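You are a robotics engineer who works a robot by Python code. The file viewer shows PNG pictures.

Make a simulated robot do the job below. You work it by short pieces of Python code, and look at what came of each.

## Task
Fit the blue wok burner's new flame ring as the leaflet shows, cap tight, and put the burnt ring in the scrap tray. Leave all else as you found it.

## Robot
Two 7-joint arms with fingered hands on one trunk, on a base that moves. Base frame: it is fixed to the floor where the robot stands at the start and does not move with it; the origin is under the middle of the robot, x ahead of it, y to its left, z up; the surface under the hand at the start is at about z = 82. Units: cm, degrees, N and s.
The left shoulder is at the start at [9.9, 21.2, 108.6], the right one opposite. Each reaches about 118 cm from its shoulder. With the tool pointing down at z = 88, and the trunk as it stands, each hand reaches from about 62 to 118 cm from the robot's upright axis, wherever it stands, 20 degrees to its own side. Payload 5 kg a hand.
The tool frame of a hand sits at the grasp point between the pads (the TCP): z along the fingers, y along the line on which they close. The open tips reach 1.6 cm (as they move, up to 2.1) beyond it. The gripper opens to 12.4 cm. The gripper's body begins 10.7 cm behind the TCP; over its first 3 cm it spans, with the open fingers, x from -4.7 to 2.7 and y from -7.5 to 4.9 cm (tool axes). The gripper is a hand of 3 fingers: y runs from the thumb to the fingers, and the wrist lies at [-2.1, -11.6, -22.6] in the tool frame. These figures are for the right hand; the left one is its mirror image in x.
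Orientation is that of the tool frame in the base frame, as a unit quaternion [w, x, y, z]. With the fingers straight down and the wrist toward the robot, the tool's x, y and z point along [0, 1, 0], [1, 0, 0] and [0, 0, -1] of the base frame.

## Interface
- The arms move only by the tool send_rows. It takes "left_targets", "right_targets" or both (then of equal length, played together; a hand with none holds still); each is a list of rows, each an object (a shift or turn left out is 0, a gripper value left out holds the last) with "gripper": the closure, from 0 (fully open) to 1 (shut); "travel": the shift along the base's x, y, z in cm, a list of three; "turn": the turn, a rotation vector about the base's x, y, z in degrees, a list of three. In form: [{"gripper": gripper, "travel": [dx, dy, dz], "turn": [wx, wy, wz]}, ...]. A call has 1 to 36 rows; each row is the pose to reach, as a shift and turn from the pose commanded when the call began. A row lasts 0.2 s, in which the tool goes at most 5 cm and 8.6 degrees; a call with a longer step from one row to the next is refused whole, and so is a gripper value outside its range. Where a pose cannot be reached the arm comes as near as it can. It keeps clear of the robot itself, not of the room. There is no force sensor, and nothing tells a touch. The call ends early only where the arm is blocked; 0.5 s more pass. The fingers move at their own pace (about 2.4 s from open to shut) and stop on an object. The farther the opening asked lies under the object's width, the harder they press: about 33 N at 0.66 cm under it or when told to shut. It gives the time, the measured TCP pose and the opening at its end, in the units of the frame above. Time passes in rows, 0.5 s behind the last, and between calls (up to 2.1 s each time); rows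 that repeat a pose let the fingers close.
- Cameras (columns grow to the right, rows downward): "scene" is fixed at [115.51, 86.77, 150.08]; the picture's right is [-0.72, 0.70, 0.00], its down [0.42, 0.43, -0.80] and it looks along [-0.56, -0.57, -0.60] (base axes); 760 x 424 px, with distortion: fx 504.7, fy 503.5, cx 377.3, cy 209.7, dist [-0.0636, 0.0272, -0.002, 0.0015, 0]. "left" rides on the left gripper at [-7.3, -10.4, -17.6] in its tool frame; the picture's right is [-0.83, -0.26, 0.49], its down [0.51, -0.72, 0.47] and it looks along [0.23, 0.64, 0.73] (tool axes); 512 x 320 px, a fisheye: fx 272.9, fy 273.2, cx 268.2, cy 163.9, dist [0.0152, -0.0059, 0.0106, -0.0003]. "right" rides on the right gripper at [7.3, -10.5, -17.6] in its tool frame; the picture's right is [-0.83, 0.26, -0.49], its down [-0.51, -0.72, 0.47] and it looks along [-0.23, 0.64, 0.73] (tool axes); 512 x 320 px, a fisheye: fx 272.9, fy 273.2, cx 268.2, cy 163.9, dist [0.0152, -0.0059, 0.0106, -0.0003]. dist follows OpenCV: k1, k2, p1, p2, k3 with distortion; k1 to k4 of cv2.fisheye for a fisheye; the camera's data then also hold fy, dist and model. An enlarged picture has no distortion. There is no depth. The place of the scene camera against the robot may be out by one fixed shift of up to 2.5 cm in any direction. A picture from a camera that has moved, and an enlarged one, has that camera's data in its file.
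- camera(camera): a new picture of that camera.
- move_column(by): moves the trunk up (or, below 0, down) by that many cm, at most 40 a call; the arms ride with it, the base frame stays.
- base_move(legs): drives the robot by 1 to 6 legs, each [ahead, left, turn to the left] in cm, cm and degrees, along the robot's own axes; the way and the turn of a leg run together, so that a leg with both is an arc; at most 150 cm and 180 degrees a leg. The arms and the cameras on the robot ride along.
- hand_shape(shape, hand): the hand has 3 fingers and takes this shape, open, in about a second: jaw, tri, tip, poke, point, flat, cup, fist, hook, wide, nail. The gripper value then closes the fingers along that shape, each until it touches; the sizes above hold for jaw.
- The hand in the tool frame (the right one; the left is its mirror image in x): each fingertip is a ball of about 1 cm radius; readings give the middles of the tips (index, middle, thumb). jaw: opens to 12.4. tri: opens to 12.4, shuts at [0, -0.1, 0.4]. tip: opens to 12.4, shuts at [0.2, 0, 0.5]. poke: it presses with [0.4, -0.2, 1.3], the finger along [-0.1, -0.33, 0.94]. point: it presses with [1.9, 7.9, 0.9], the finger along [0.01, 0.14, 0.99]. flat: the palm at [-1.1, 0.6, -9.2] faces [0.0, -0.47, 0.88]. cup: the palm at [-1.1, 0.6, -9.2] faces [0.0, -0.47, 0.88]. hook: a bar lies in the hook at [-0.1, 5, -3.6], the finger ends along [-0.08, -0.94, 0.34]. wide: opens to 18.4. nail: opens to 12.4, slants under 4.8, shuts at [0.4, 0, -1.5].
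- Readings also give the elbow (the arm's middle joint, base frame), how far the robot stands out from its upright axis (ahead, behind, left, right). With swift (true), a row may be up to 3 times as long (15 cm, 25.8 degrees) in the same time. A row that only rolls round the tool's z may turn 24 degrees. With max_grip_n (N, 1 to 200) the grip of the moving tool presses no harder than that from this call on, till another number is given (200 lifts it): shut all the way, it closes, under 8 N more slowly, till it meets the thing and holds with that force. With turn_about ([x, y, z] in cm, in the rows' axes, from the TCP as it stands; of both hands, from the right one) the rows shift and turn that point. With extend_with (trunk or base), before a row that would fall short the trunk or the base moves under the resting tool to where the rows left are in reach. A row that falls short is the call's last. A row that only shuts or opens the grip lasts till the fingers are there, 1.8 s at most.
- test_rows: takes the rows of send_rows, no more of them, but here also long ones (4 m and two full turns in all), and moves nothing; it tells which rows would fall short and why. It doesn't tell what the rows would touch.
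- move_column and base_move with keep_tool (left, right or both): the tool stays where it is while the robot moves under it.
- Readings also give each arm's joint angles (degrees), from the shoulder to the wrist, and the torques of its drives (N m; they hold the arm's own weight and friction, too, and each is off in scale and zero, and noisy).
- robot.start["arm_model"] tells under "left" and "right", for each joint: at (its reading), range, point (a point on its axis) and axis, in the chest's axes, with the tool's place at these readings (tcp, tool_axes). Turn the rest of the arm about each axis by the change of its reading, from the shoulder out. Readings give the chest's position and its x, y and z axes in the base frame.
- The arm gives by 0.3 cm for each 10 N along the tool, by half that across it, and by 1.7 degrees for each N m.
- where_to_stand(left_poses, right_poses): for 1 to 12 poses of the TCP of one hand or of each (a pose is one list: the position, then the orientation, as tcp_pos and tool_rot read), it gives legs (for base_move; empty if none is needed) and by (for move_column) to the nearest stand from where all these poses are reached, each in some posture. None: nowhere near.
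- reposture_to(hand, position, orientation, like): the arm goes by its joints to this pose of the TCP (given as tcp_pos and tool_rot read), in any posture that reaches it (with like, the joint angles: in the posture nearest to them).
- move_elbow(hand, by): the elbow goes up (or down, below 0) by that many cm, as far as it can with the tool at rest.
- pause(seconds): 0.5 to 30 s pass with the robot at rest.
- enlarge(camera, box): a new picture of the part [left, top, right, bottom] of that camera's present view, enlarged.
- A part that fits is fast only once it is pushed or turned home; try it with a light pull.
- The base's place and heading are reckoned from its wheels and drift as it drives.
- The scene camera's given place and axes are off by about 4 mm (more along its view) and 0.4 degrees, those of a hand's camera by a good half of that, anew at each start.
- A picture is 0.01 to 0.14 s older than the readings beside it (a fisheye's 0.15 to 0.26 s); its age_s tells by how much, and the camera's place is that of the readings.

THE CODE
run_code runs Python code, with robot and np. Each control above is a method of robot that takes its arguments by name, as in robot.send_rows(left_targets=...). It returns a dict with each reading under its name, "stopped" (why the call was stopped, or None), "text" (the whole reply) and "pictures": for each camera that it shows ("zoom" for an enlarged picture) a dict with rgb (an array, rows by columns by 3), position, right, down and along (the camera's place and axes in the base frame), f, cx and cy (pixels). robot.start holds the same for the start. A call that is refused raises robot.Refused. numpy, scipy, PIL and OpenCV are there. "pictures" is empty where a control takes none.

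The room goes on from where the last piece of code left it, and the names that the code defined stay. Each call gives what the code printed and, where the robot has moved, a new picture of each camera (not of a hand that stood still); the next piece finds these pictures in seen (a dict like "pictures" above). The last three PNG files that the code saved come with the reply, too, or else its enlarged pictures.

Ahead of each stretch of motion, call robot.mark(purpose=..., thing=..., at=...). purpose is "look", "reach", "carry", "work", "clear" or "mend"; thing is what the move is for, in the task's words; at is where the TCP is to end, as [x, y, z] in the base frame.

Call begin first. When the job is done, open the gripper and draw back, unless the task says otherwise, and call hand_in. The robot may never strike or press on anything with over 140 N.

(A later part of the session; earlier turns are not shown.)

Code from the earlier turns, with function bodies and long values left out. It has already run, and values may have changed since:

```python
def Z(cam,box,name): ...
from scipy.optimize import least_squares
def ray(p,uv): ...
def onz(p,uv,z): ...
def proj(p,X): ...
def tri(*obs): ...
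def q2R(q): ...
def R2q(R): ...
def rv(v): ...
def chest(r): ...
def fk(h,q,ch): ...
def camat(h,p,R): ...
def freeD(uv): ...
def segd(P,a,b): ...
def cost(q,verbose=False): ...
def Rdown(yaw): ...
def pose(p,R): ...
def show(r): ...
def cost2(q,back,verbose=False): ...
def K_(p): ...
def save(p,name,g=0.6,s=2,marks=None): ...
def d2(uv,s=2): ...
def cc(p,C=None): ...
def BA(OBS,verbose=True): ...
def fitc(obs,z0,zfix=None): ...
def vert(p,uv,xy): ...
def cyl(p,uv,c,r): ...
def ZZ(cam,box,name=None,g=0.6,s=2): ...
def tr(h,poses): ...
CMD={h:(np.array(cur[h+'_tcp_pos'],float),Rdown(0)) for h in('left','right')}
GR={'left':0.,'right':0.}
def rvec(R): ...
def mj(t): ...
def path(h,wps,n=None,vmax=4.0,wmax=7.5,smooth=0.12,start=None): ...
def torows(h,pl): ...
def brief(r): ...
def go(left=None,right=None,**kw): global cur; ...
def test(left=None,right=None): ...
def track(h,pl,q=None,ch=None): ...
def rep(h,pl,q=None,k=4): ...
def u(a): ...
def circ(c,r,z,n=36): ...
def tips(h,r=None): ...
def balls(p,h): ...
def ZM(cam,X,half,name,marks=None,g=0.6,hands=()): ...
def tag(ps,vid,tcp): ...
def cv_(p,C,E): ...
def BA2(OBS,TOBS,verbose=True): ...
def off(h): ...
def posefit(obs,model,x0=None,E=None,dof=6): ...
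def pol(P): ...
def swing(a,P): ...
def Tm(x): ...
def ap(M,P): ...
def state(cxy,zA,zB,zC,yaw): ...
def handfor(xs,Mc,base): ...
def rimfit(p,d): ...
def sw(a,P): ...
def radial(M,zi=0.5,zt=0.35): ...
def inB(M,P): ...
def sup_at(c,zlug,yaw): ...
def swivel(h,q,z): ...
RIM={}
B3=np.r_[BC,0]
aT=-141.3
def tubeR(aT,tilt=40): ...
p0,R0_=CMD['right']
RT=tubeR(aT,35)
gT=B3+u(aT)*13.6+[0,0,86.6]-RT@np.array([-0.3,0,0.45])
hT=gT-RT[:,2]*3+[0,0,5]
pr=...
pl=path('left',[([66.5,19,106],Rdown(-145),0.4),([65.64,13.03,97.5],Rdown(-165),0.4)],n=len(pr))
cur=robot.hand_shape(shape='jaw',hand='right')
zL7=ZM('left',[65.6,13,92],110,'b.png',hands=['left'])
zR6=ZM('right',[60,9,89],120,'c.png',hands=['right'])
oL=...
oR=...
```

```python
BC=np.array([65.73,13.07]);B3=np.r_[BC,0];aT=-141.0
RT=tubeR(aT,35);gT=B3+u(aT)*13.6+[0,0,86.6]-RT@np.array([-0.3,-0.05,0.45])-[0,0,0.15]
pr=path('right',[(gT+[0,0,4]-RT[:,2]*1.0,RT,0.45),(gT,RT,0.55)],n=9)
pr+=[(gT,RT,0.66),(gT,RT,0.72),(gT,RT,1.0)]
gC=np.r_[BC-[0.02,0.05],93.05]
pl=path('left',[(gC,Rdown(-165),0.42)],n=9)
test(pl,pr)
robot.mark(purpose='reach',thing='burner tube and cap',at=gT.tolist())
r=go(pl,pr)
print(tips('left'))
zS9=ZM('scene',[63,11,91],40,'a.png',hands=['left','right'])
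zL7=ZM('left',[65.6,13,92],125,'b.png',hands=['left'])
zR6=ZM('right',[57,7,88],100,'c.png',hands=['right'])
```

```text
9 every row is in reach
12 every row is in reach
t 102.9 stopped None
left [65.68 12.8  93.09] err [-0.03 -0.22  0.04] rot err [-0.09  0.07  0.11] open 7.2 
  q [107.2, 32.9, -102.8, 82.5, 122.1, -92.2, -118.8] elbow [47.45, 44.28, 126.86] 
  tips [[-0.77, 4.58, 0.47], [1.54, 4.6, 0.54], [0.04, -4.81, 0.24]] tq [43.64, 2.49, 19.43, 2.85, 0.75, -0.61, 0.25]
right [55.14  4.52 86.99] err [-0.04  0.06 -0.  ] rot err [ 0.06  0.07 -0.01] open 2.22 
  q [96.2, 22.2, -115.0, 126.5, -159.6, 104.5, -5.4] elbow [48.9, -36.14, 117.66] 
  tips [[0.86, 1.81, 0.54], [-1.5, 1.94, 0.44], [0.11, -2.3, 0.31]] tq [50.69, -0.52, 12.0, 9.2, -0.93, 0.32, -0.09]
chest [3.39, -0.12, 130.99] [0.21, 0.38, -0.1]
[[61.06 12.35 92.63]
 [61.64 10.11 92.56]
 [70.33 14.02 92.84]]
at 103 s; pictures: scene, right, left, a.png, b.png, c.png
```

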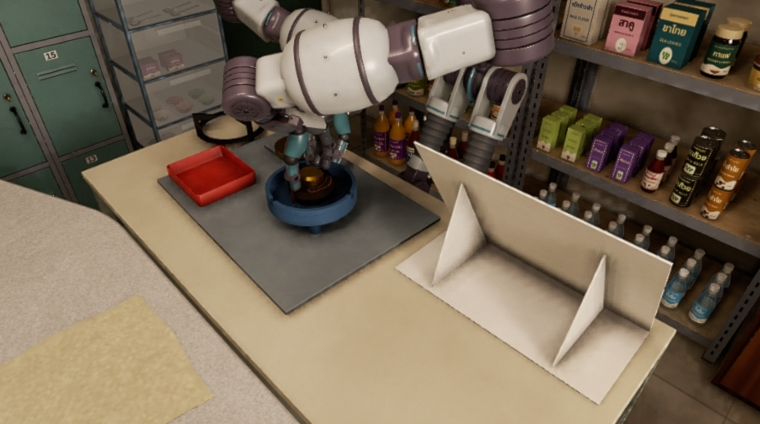

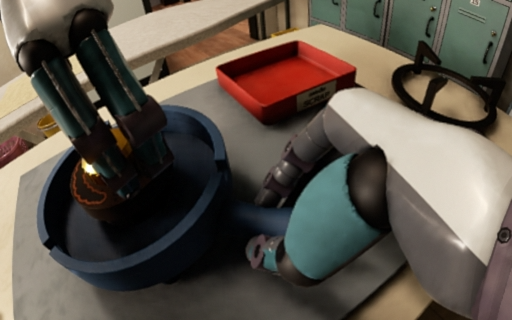

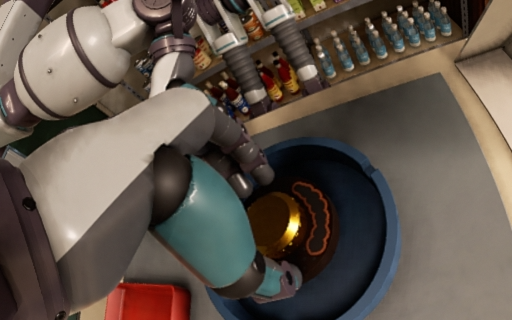

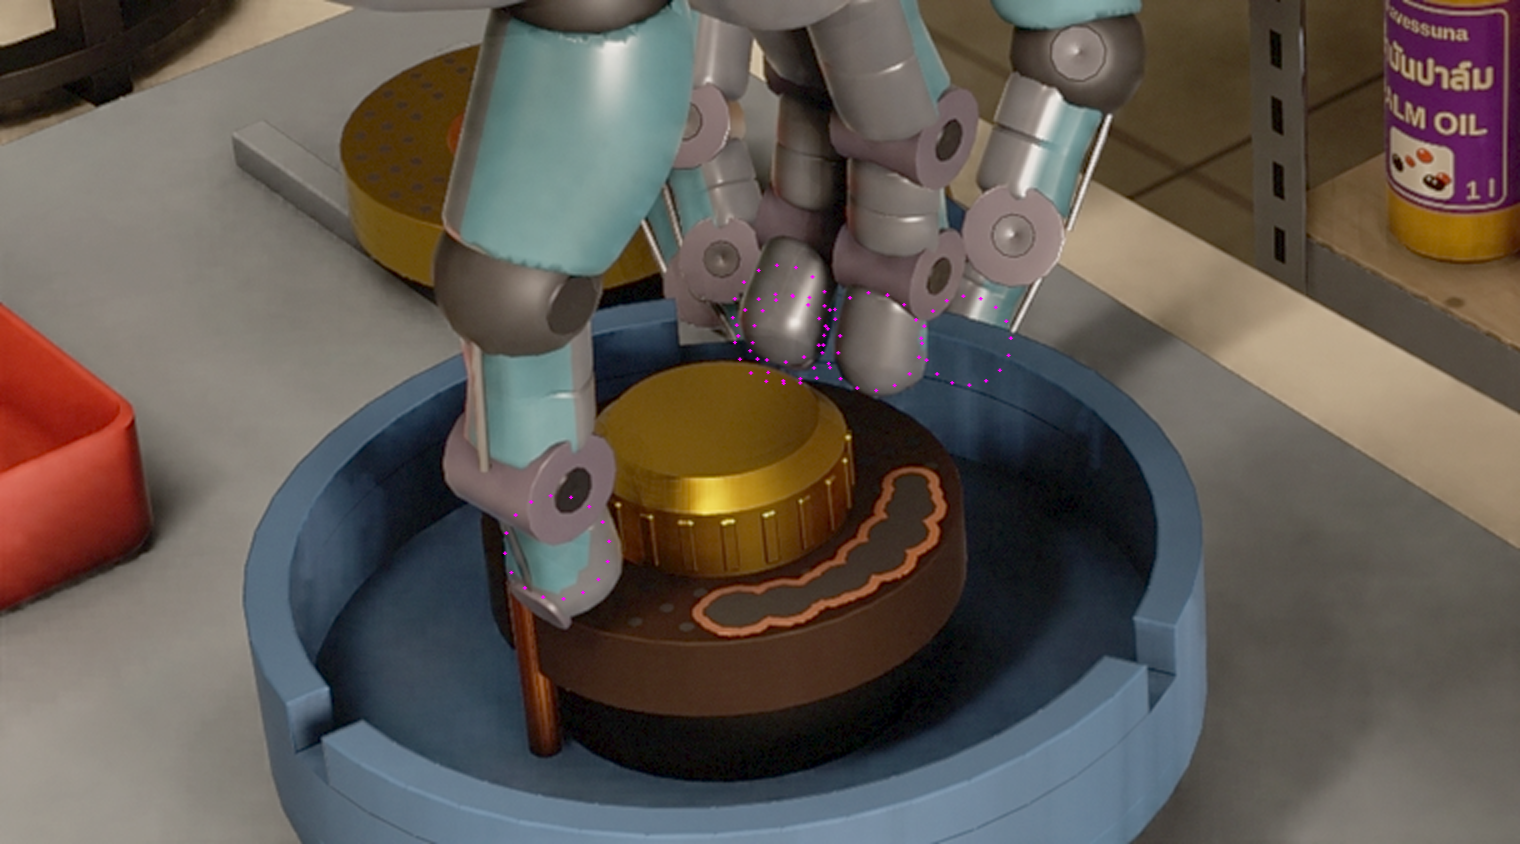

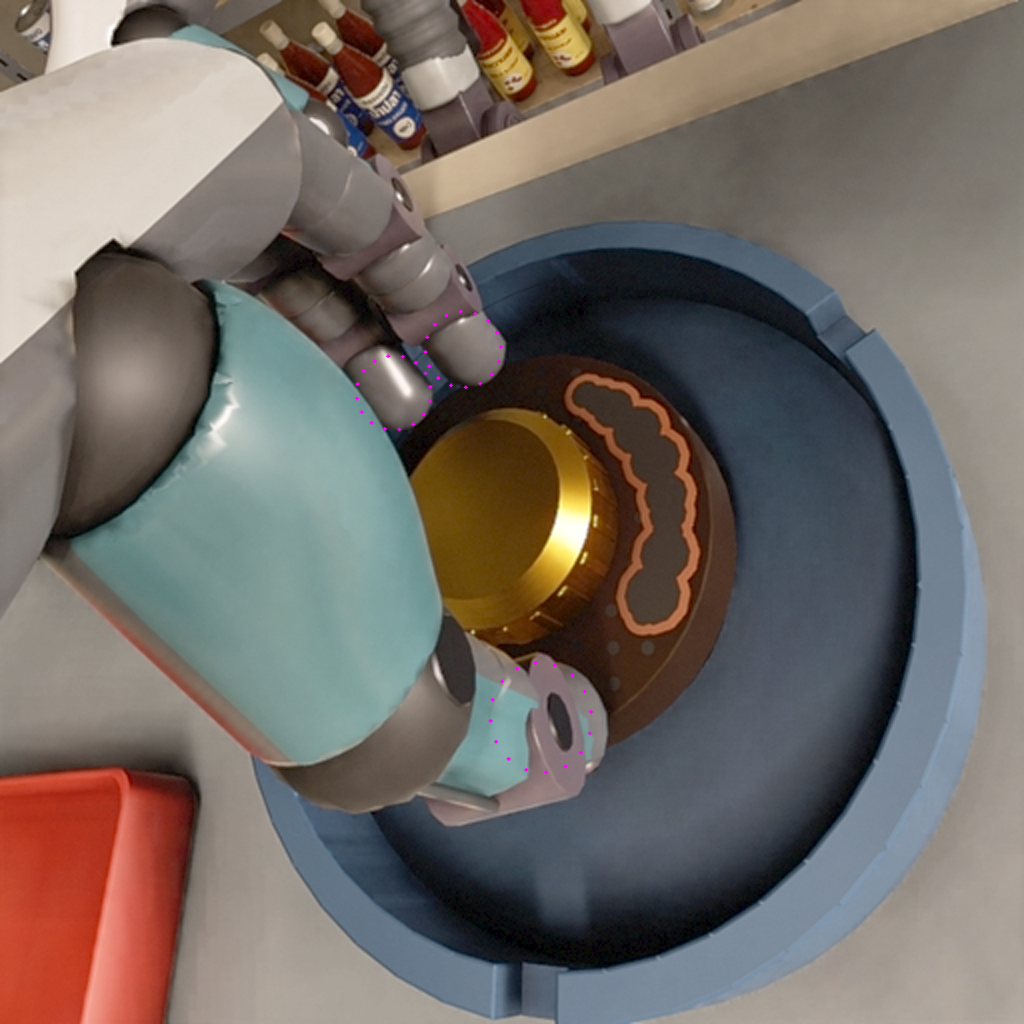

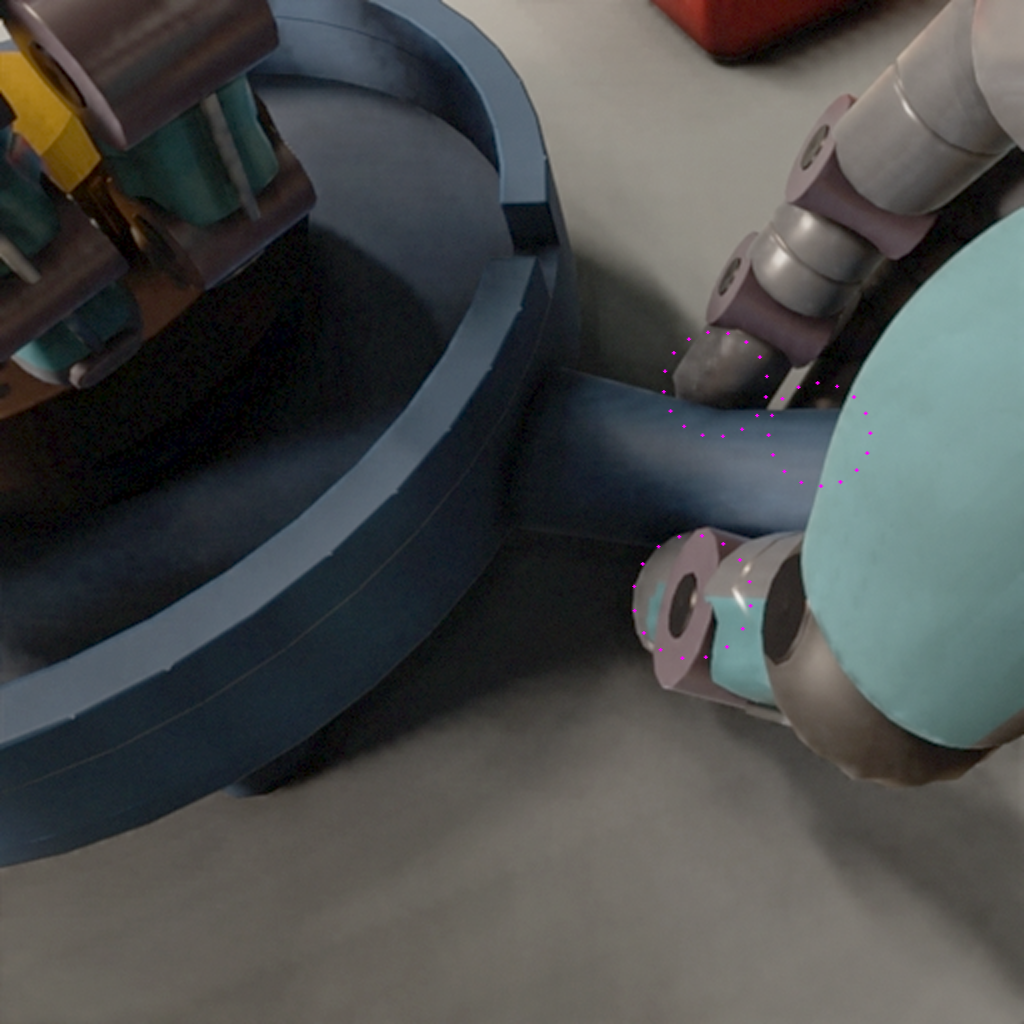

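```python
oL=(zL7,{'A-o':(495,1015),'A-i':(496,963),'A+o':(557,1022),'A+i':(558,967),'C+o':(835,292),'C+i':(805,317),'C-o':(875,329),'C-i':(845,353)})
xL,_=posefit([oL],RIM,dof=3)
print(fitc([(zL7,[(490,417),(559,490),(470,598),(530,570),(430,452)])],93.08,93.08))
oS=(zS9,{'A-o':(286,704),'A-i':(328,687),'A+o':(322,739),'A+i':(361,721),'C-o':(1146,669),'C-i':(1105,657),'C+o':(1174,627),'C+i':(1134,620)})
posefit([oS],RIM,dof=3);posefit([(zS9 if 0 else zS9,oS[1])],RIM)
gC=np.array([65.73,13.12,93.0])
robot.mark(purpose='reach',thing='cap',at=gC.tolist())
R_=Rdown(-165)
r=go(left=[(gC,R_,0.46),(gC,R_,0.5),(gC,R_,1.0),(gC,R_,1.0)])
print(tips('left'))
zS9=ZM('scene',[65.7,13,92],24,'a.png',hands=['left'])
zL7=ZM('left',[65.6,13,92],80,'b.png',hands=['left'])
```

```text
fit [65.73 12.94  0.44] max res 0.125
[65.69 12.88 93.98  2.13  0.05]
fit [65.66 13.03  0.21] max res 0.080
fit [65.45 12.74 -0.43  1.92 -1.37  0.16] max res 0.055
t 104.7 stopped None
left [65.64 13.01 92.74] err [-0.09 -0.11 -0.26] rot err [-0.09  0.07  0.11] open 4.57 
  q [107.1, 32.9, -102.8, 82.3, 122.0, -92.3, -119.0] elbow [47.45, 44.28, 126.86] 
  tips [[-0.87, 3.13, 0.5], [1.49, 2.97, 0.54], [-0.02, -3.43, 0.32]] tq [44.38, 3.11, 20.21, 2.65, 0.62, -0.86, 0.4]
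right [55.14  4.53 86.99] err [-0.04  0.07 -0.  ] rot err [ 0.01  0.21 -0.04] open 2.23 
  q [96.1, 22.2, -114.9, 126.5, -159.5, 104.5, -5.4] elbow [48.9, -36.14, 117.66] 
  tips [[0.86, 1.81, 0.54], [-1.5, 1.94, 0.44], [0.11, -2.3, 0.31]] tq [51.67, -2.52, 11.44, 9.97, -1.2, 0.43, -0.14]
chest [3.39, -0.11, 130.99] [0.21, 0.38, -0.1]
[[62.39 13.03 92.24]
 [63.16 10.8  92.21]
 [68.95 13.92 92.41]]
at 105 s; pictures: scene, left, a.png, b.png
```

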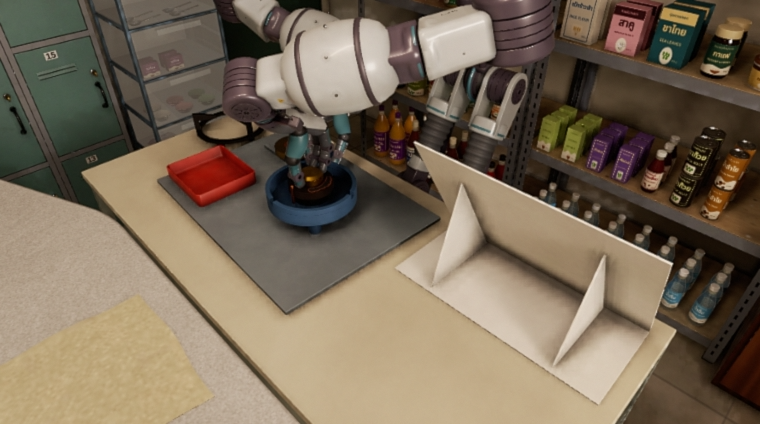

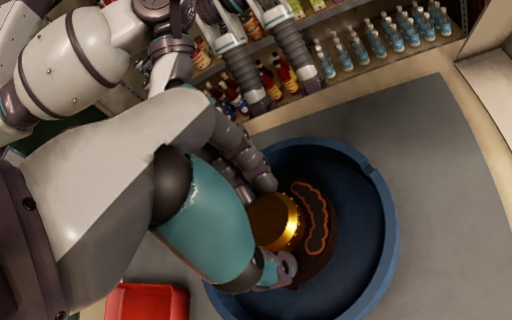

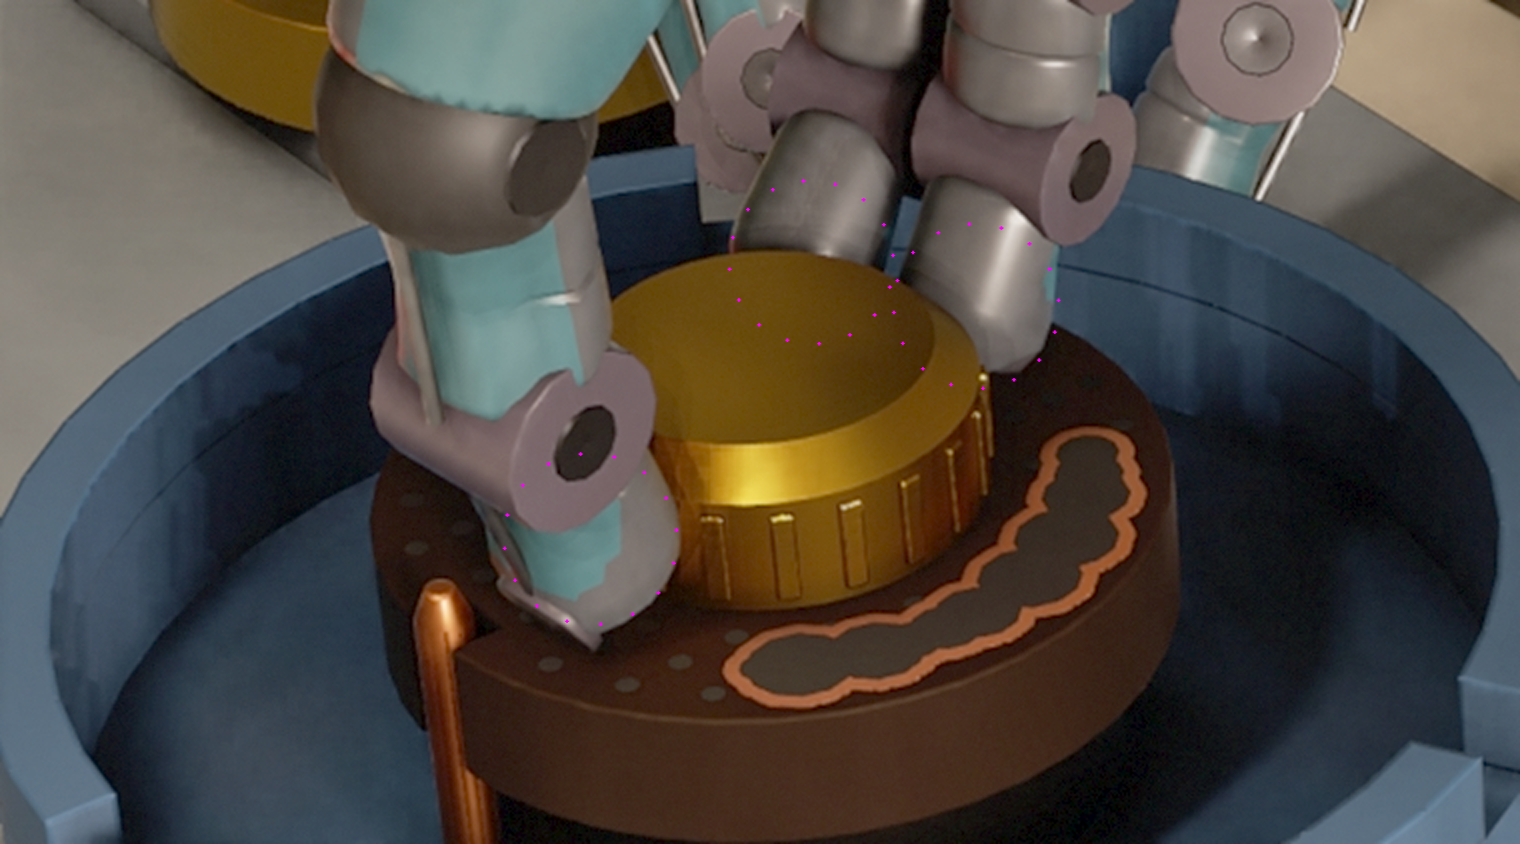

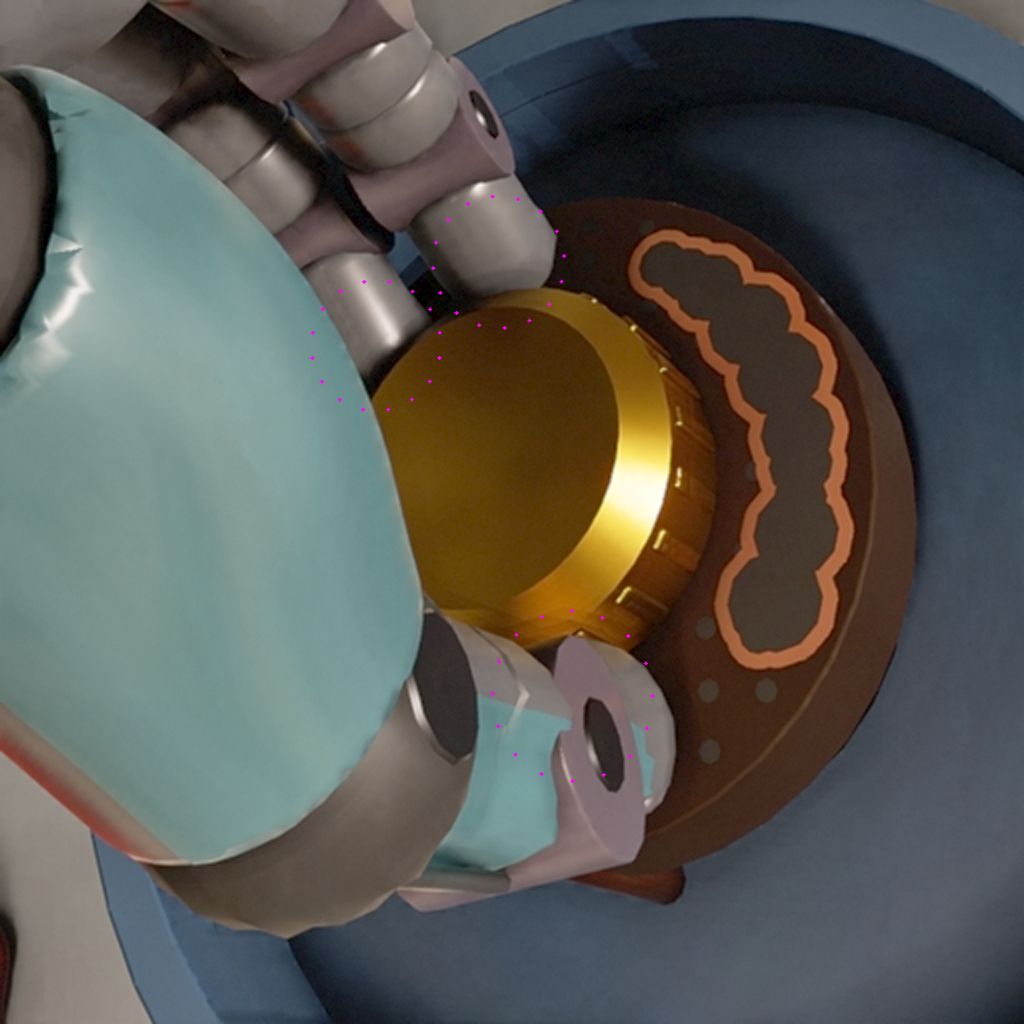

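```python
def turn(a0,a1,c0,c1,g=1.0,step=12):
    n=int(np.ceil(abs(a1-a0)/step))+3
    v=np.minimum(1,np.minimum((np.arange(n)+.7)/2.5,(n-np.arange(n)-.5)/2.5));s=np.cumsum(v)/v.sum()
    return [(np.array(c0)+(np.array(c1)-c0)*t,Rdown(a0+(a1-a0)*t),g) for t in s]
def capz(p,uvs,c=None,r=2.12):
    q=cc(p);c=BC if c is None else c
    def f(x):
        P=onz(q,d2(uvs),x[0]);return np.hypot(P[:,0]-c[0],P[:,1]-c[1])-r
    return least_squares(f,[93.1]).x[0]
zCap0=zS9;zCapL0=zL7
def ZB(cam,p_like_box,name,g=0.6):
    return ZZ(cam,p_like_box,name,g)
gC1=np.array([65.72,13.1,93.2])
robot.mark(purpose='work',thing='cap',at=gC1.tolist())
pl=turn(-165,-115,gC,gC1,step=8);test(left=pl)
r=go(left=pl)
zS9=ZM('scene',[65.7,13,92],24,'a.png')
zL7=ZM('left',[65.6,13,92],80,'b.png')
```

```text
10 every row is in reach
t 107.0 stopped None
left [65.74 13.04 92.93] err [ 0.02 -0.06 -0.27] rot err [0.25 0.06 0.04] open 4.02 
  q [107.4, 44.5, -103.1, 92.6, 124.5, -63.7, -80.0] elbow [41.89, 52.2, 127.14] 
  tips [[-0.82, 3.14, 0.55], [1.63, 2.84, 0.51], [-0.06, -3.32, 0.24]] tq [43.52, 1.51, 23.84, 2.83, 1.4, 0.73, 0.3]
right [55.15  4.53 87.  ] err [-0.03  0.07  0.01] rot err [0.03 0.06 0.09] open 2.2 
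  q [96.2, 22.2, -114.9, 126.6, -159.5, 104.5, -5.4] elbow [48.9, -36.14, 117.66] 
  tips [[0.86, 1.81, 0.54], [-1.5, 1.94, 0.44], [0.11, -2.3, 0.31]] tq [51.11, -2.31, 12.15, 9.24, -1.21, 0.45, -0.18]
chest [3.41, -0.1, 130.98] [0.21, 0.38, -0.1]
at 107 s; pictures: scene, left, a.png, b.png
```

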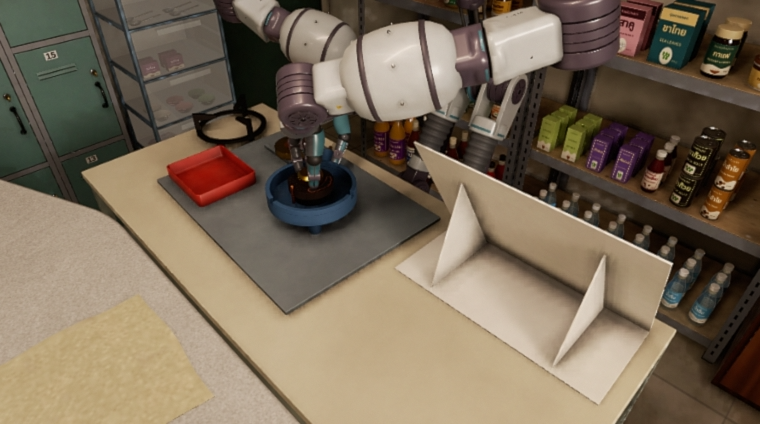

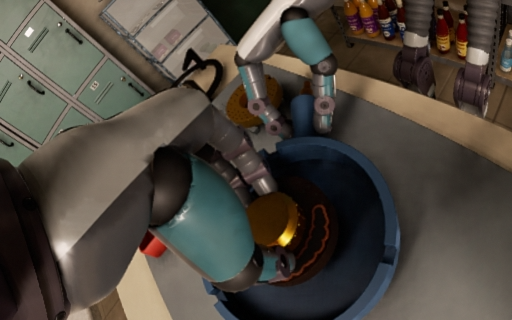

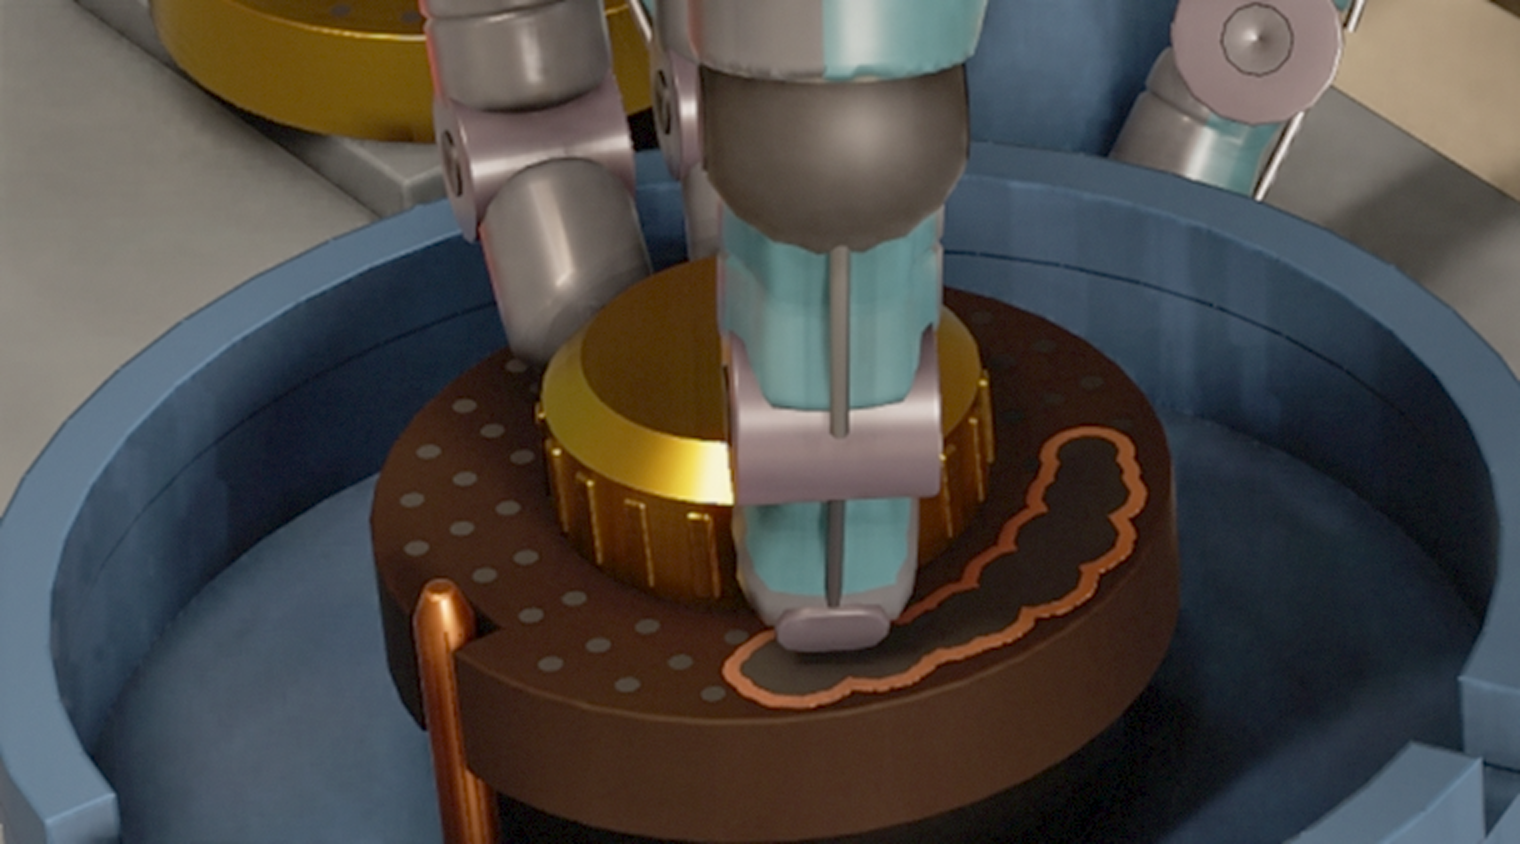

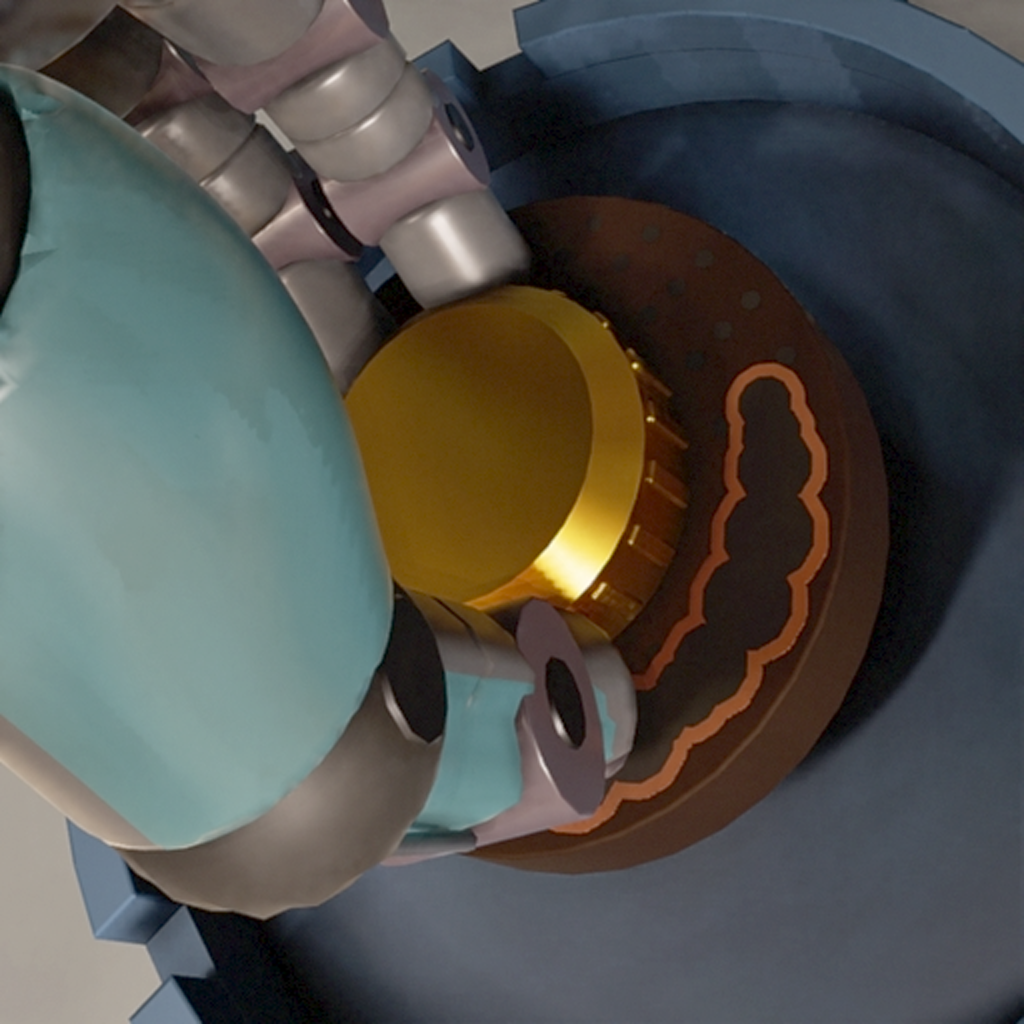

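```python
gC2=np.array([65.72,13.07,93.4])
pl=turn(-115,95,gC1,gC2,step=11);test(left=pl);print(len(pl))
robot.mark(purpose='work',thing='cap',at=gC2.tolist())
r=go(left=pl)
zS9=ZM('scene',[65.7,13,92],24,'a.png')
zL7=ZM('left',[65.6,13,92],80,'b.png')
zR6=ZM('right',[65.6,13,92],45,'c.png',g=0.45)
```

```text
23 left hand would fall short: row 19, 20, 21, 22, 23 (row 19: joint 6, 7 at its end (1 is at the shoulder); short by 0.1 cm and 54.0 degrees; another posture of the arm reaches the last pose; with extend_with the robot looks for a place from which the rows are in reach)
23
t 111.9 stopped None
left [65.65 13.   93.05] err [-0.07 -0.07 -0.35] rot err [-0.09 -0.46 -0.07] open 3.87 
  q [113.7, 26.9, -112.4, 101.0, 81.4, -105.1, 169.1] elbow [49.52, 39.54, 131.58] 
  tips [[-0.82, 3.14, 0.55], [1.63, 2.84, 0.51], [0.11, -3.34, 0.31]] tq [48.6, 2.55, 22.99, 1.11, -2.03, -1.46, 0.6]
right [55.15  4.55 87.  ] err [-0.03  0.09  0.01] rot err [ 0.06  0.07 -0.01] open 2.16 
  q [95.9, 22.1, -115.0, 126.3, -159.6, 104.4, -5.2] elbow [49.07, -35.85, 117.56] 
  tips [[0.86, 1.81, 0.54], [-1.5, 1.94, 0.44], [-0.05, -2.2, 0.31]] tq [51.65, -1.14, 11.86, 10.26, -1.0, 0.17, -0.3]
chest [3.36, -0.0, 131.26] [0.21, 0.38, -0.1]
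at 112 s; pictures: scene, left, a.png, b.png, c.png
```

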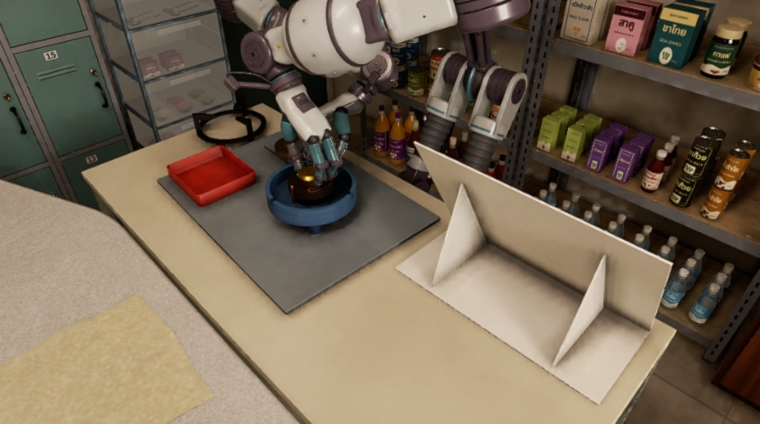

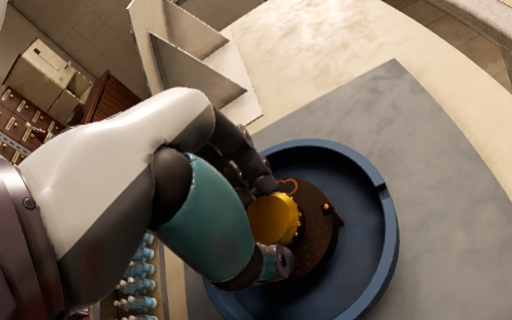

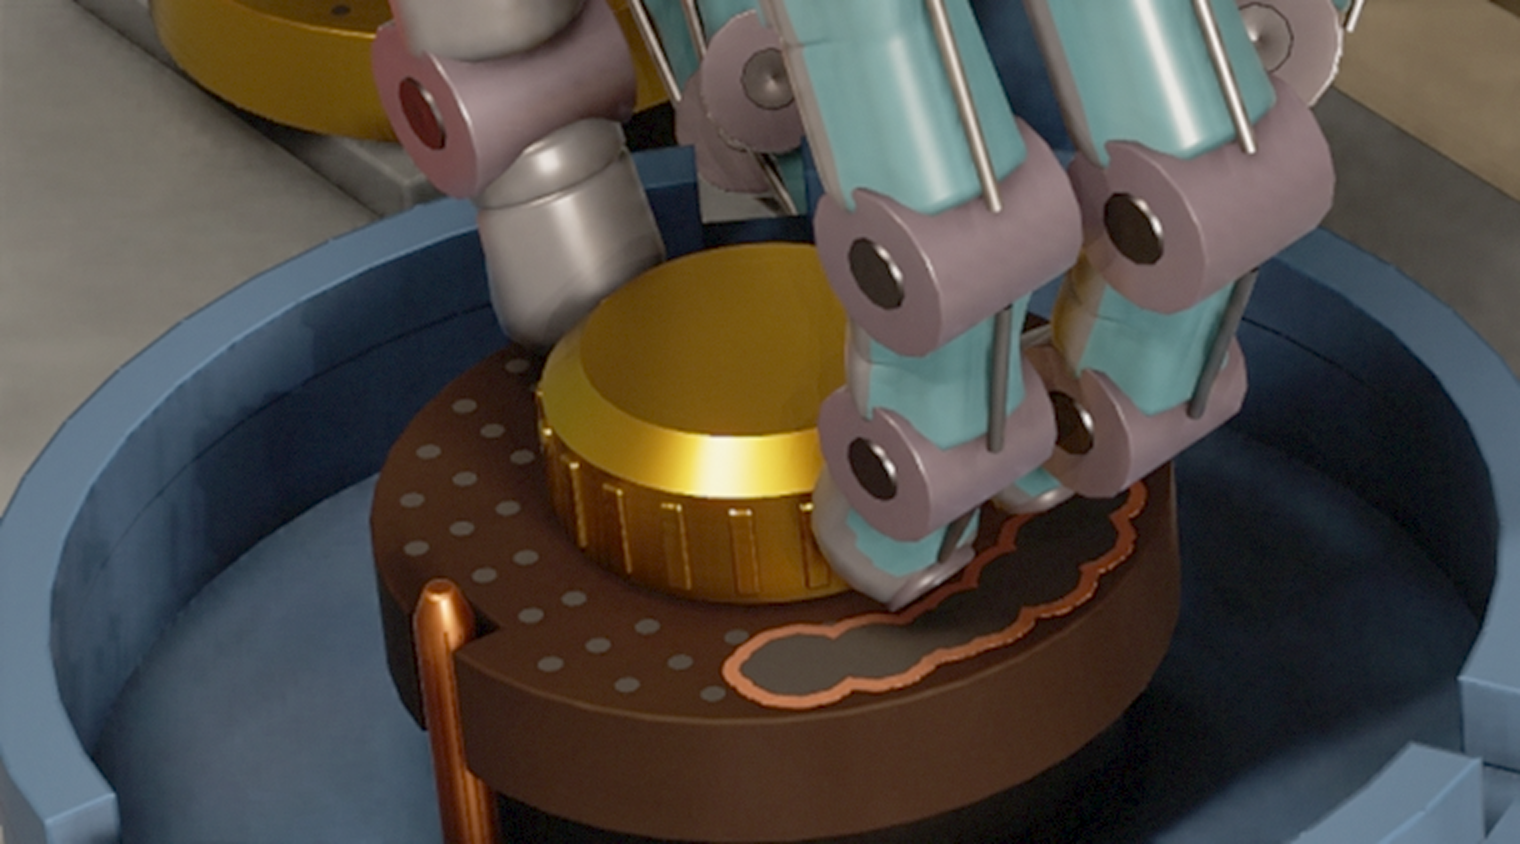

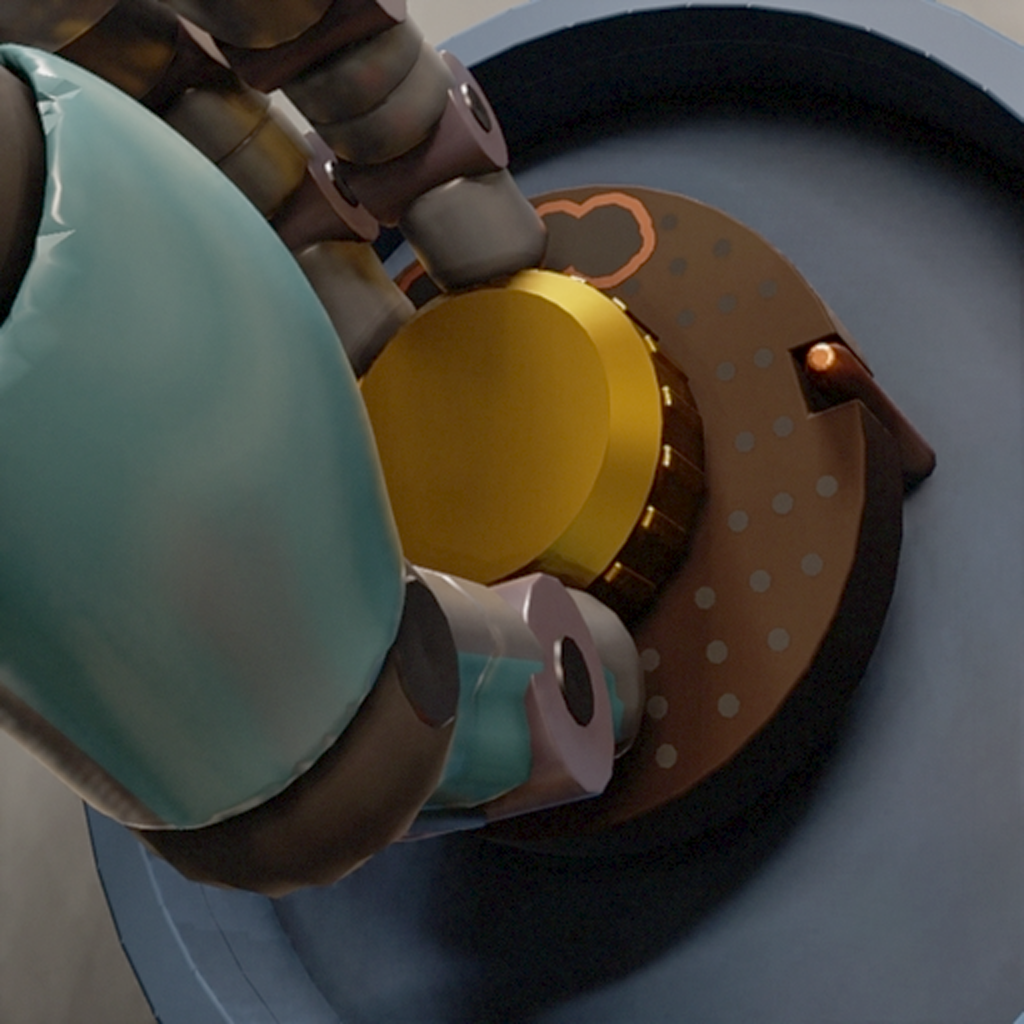

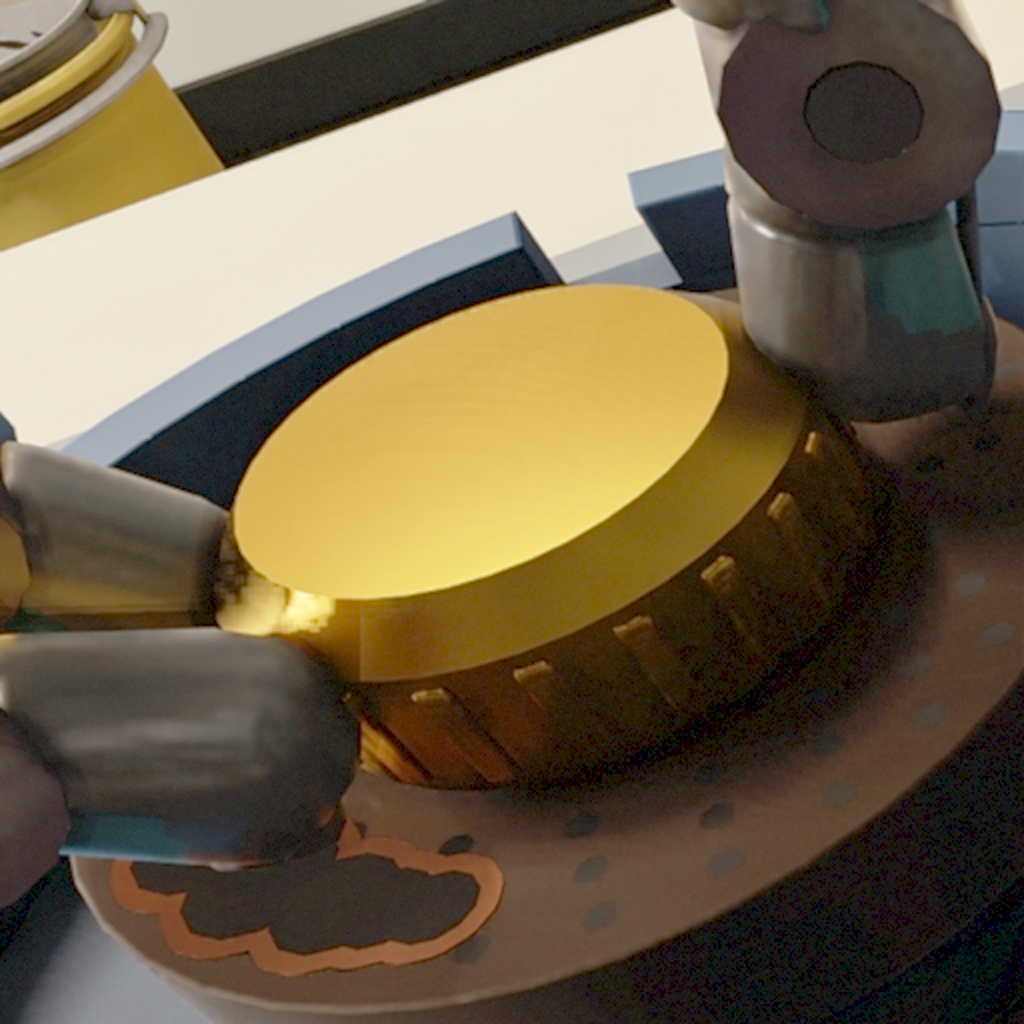

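```python
def ok(left=None,right=None):
    good=True
    for h,pl in(('left',left),('right',right)):
        if pl:
            rows=torows(h,pl)
            if len(rows)>36: rows=[rows[int(round(i))] for i in np.linspace(0,len(rows)-1,36)]
            t=robot.test_rows(**{h+'_targets':rows})['text'].split('\n')[0];print(h,len(pl),t);good&=t.startswith('every')
    return good
def backturn(a0,a1,c0,c1,g=0.44,lift=0.9,step=17):
    pl=turn(a0,a1,c0,c1,g,step);n=len(pl)
    return [(p+[0,0,lift*min(1,(i+1)/2,(n-1-i)/2)],R,g) for i,(p,R,g) in enumerate(pl)]
gC3=np.array([65.73,13.1,93.15])
pl=[(gC2,Rdown(95),0.44)]+backturn(95,-160,gC2,gC3)+[(gC3,Rdown(-160),0.5),(gC3,Rdown(-160),1.0)]
robot.mark(purpose='reach',thing='cap',at=gC3.tolist())
if ok(left=pl):
    r=go(left=pl);print(tips('left'))
    zS9=ZM('scene',[65.7,13,92],24,'a.png')
    zL7=ZM('left',[65.6,13,92],80,'b.png')
```

```text
left 21 left hand would fall short: row 14, 15, 16, 17, 18, 19, 20, 21 (row 14: joint 6, 7 at its end (1 is at the shoulder); short by 0.1 cm and 160.0 degrees; another posture of the arm reaches the last pose; with extend_with the robot looks for a place from which the rows are in reach)
at 112 s; pictures: scene
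```

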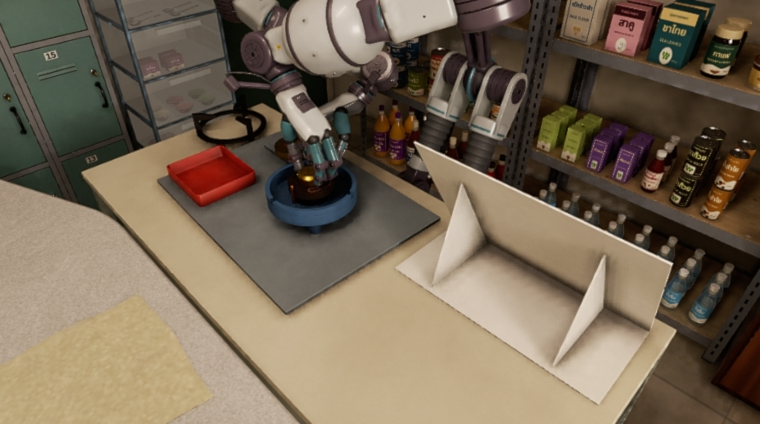

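```python
def torows(h,pl):
    p0,R0_=CMD[h];out=[];prev=np.zeros(3)
    for p,R,g in pl:
        v=rvec(R@R0_.T);n=np.linalg.norm(v)
        if n>1e-3:
            c=[v,v*(1-360/n)];v=min(c,key=lambda w:np.linalg.norm(w-prev))
        prev=v
        out.append(dict(travel=(p-p0).tolist(),turn=v.tolist(),gripper=float(np.clip(g,0,1))))
    return out
if ok(left=pl):
    r=go(left=pl);print(tips('left'))
    zS9=ZM('scene',[65.7,13,92],24,'a.png')
    zL7=ZM('left',[65.6,13,92],80,'b.png')
```

```text
left 21 every row is in reach
Traceback (most recent call last):
  File "code73", line 12, in <module>
    r=go(left=pl);print(tips('left'))
  File "code21", line 40, in go
    r=robot.send_rows(**{h+'_targets':torows(h,pl[a:a+36]) for h,pl in pls.items()},**kw);cur=r
Refused: row 3 steps farther than a row can; nothing moved
at 112 s; pictures: scene
```

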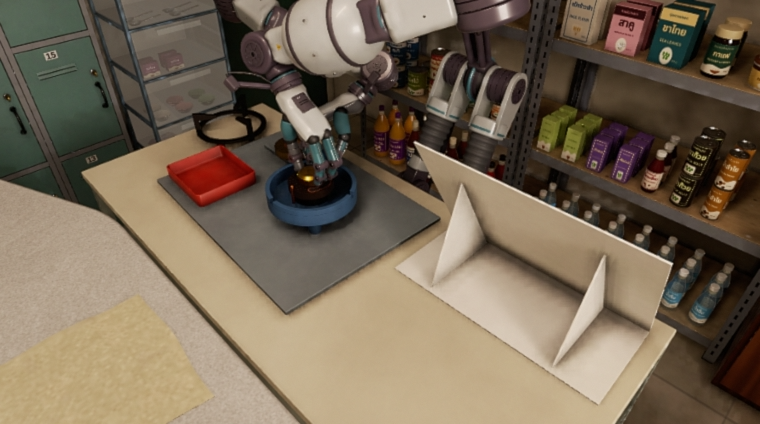

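```python
def backturn(a0,a1,c0,c1,g=0.44,lift=0.9,step=17):
    s=np.sign(a1-a0);c0=np.array(c0);c1=np.array(c1);top=(c0+c1)/2+[0,0,lift]
    pl=[((c0+top)/2,Rdown(a0+3*s),g),(top,Rdown(a0+11*s),g)]
    n=int(np.ceil((abs(a1-a0)-22)/step))
    pl+=[(top,Rdown(a),g) for a in np.linspace(a0+11*s,a1-11*s,n+1)[1:]]
    return pl+[((c1+top)/2,Rdown(a1-3*s),g),(c1,Rdown(a1),g)]
pl=[(gC2,Rdown(95),0.44)]+backturn(95,-160,gC2,gC3)+[(gC3,Rdown(-160),0.5),(gC3,Rdown(-160),1.0)]
if ok(left=pl):
    r=go(left=pl);print(tips('left'))
    zS9=ZM('scene',[65.7,13,92],24,'a.png')
    zL7=ZM('left',[65.6,13,92],80,'b.png')
```

```text
left 21 every row is in reach
t 119.5 stopped None
left [65.66 13.02 93.05] err [-0.07 -0.08 -0.1 ] rot err [-0.03  0.16  0.27] open 4.48 
  q [110.5, 33.1, -108.4, 82.7, 126.8, -87.2, -117.0] elbow [46.92, 44.46, 129.09] 
  tips [[-0.86, 3.22, 0.45], [1.63, 2.84, 0.51], [0.04, -3.28, 0.32]] tq [43.89, 1.62, 20.06, 1.95, 0.83, -0.78, 0.41]
right [55.13  4.51 87.09] err [-0.05  0.05  0.1 ] rot err [ 0.1  -0.03 -0.02] open 2.1 
  q [95.9, 22.1, -115.1, 126.3, -159.9, 104.3, -5.3] elbow [49.07, -35.85, 117.56] 
  tips [[0.67, 1.8, 0.59], [-1.41, 2.03, 0.56], [-0.05, -2.2, 0.31]] tq [48.65, 0.42, 10.52, 10.41, -0.25, 0.47, -0.39]
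chest [3.36, -0.0, 131.28] [0.21, 0.38, -0.1]
[[62.34 12.71 92.61]
 [63.56 10.51 92.55]
 [68.75 14.12 92.72]]
at 119 s; pictures: scene, left, a.png, b.png
```

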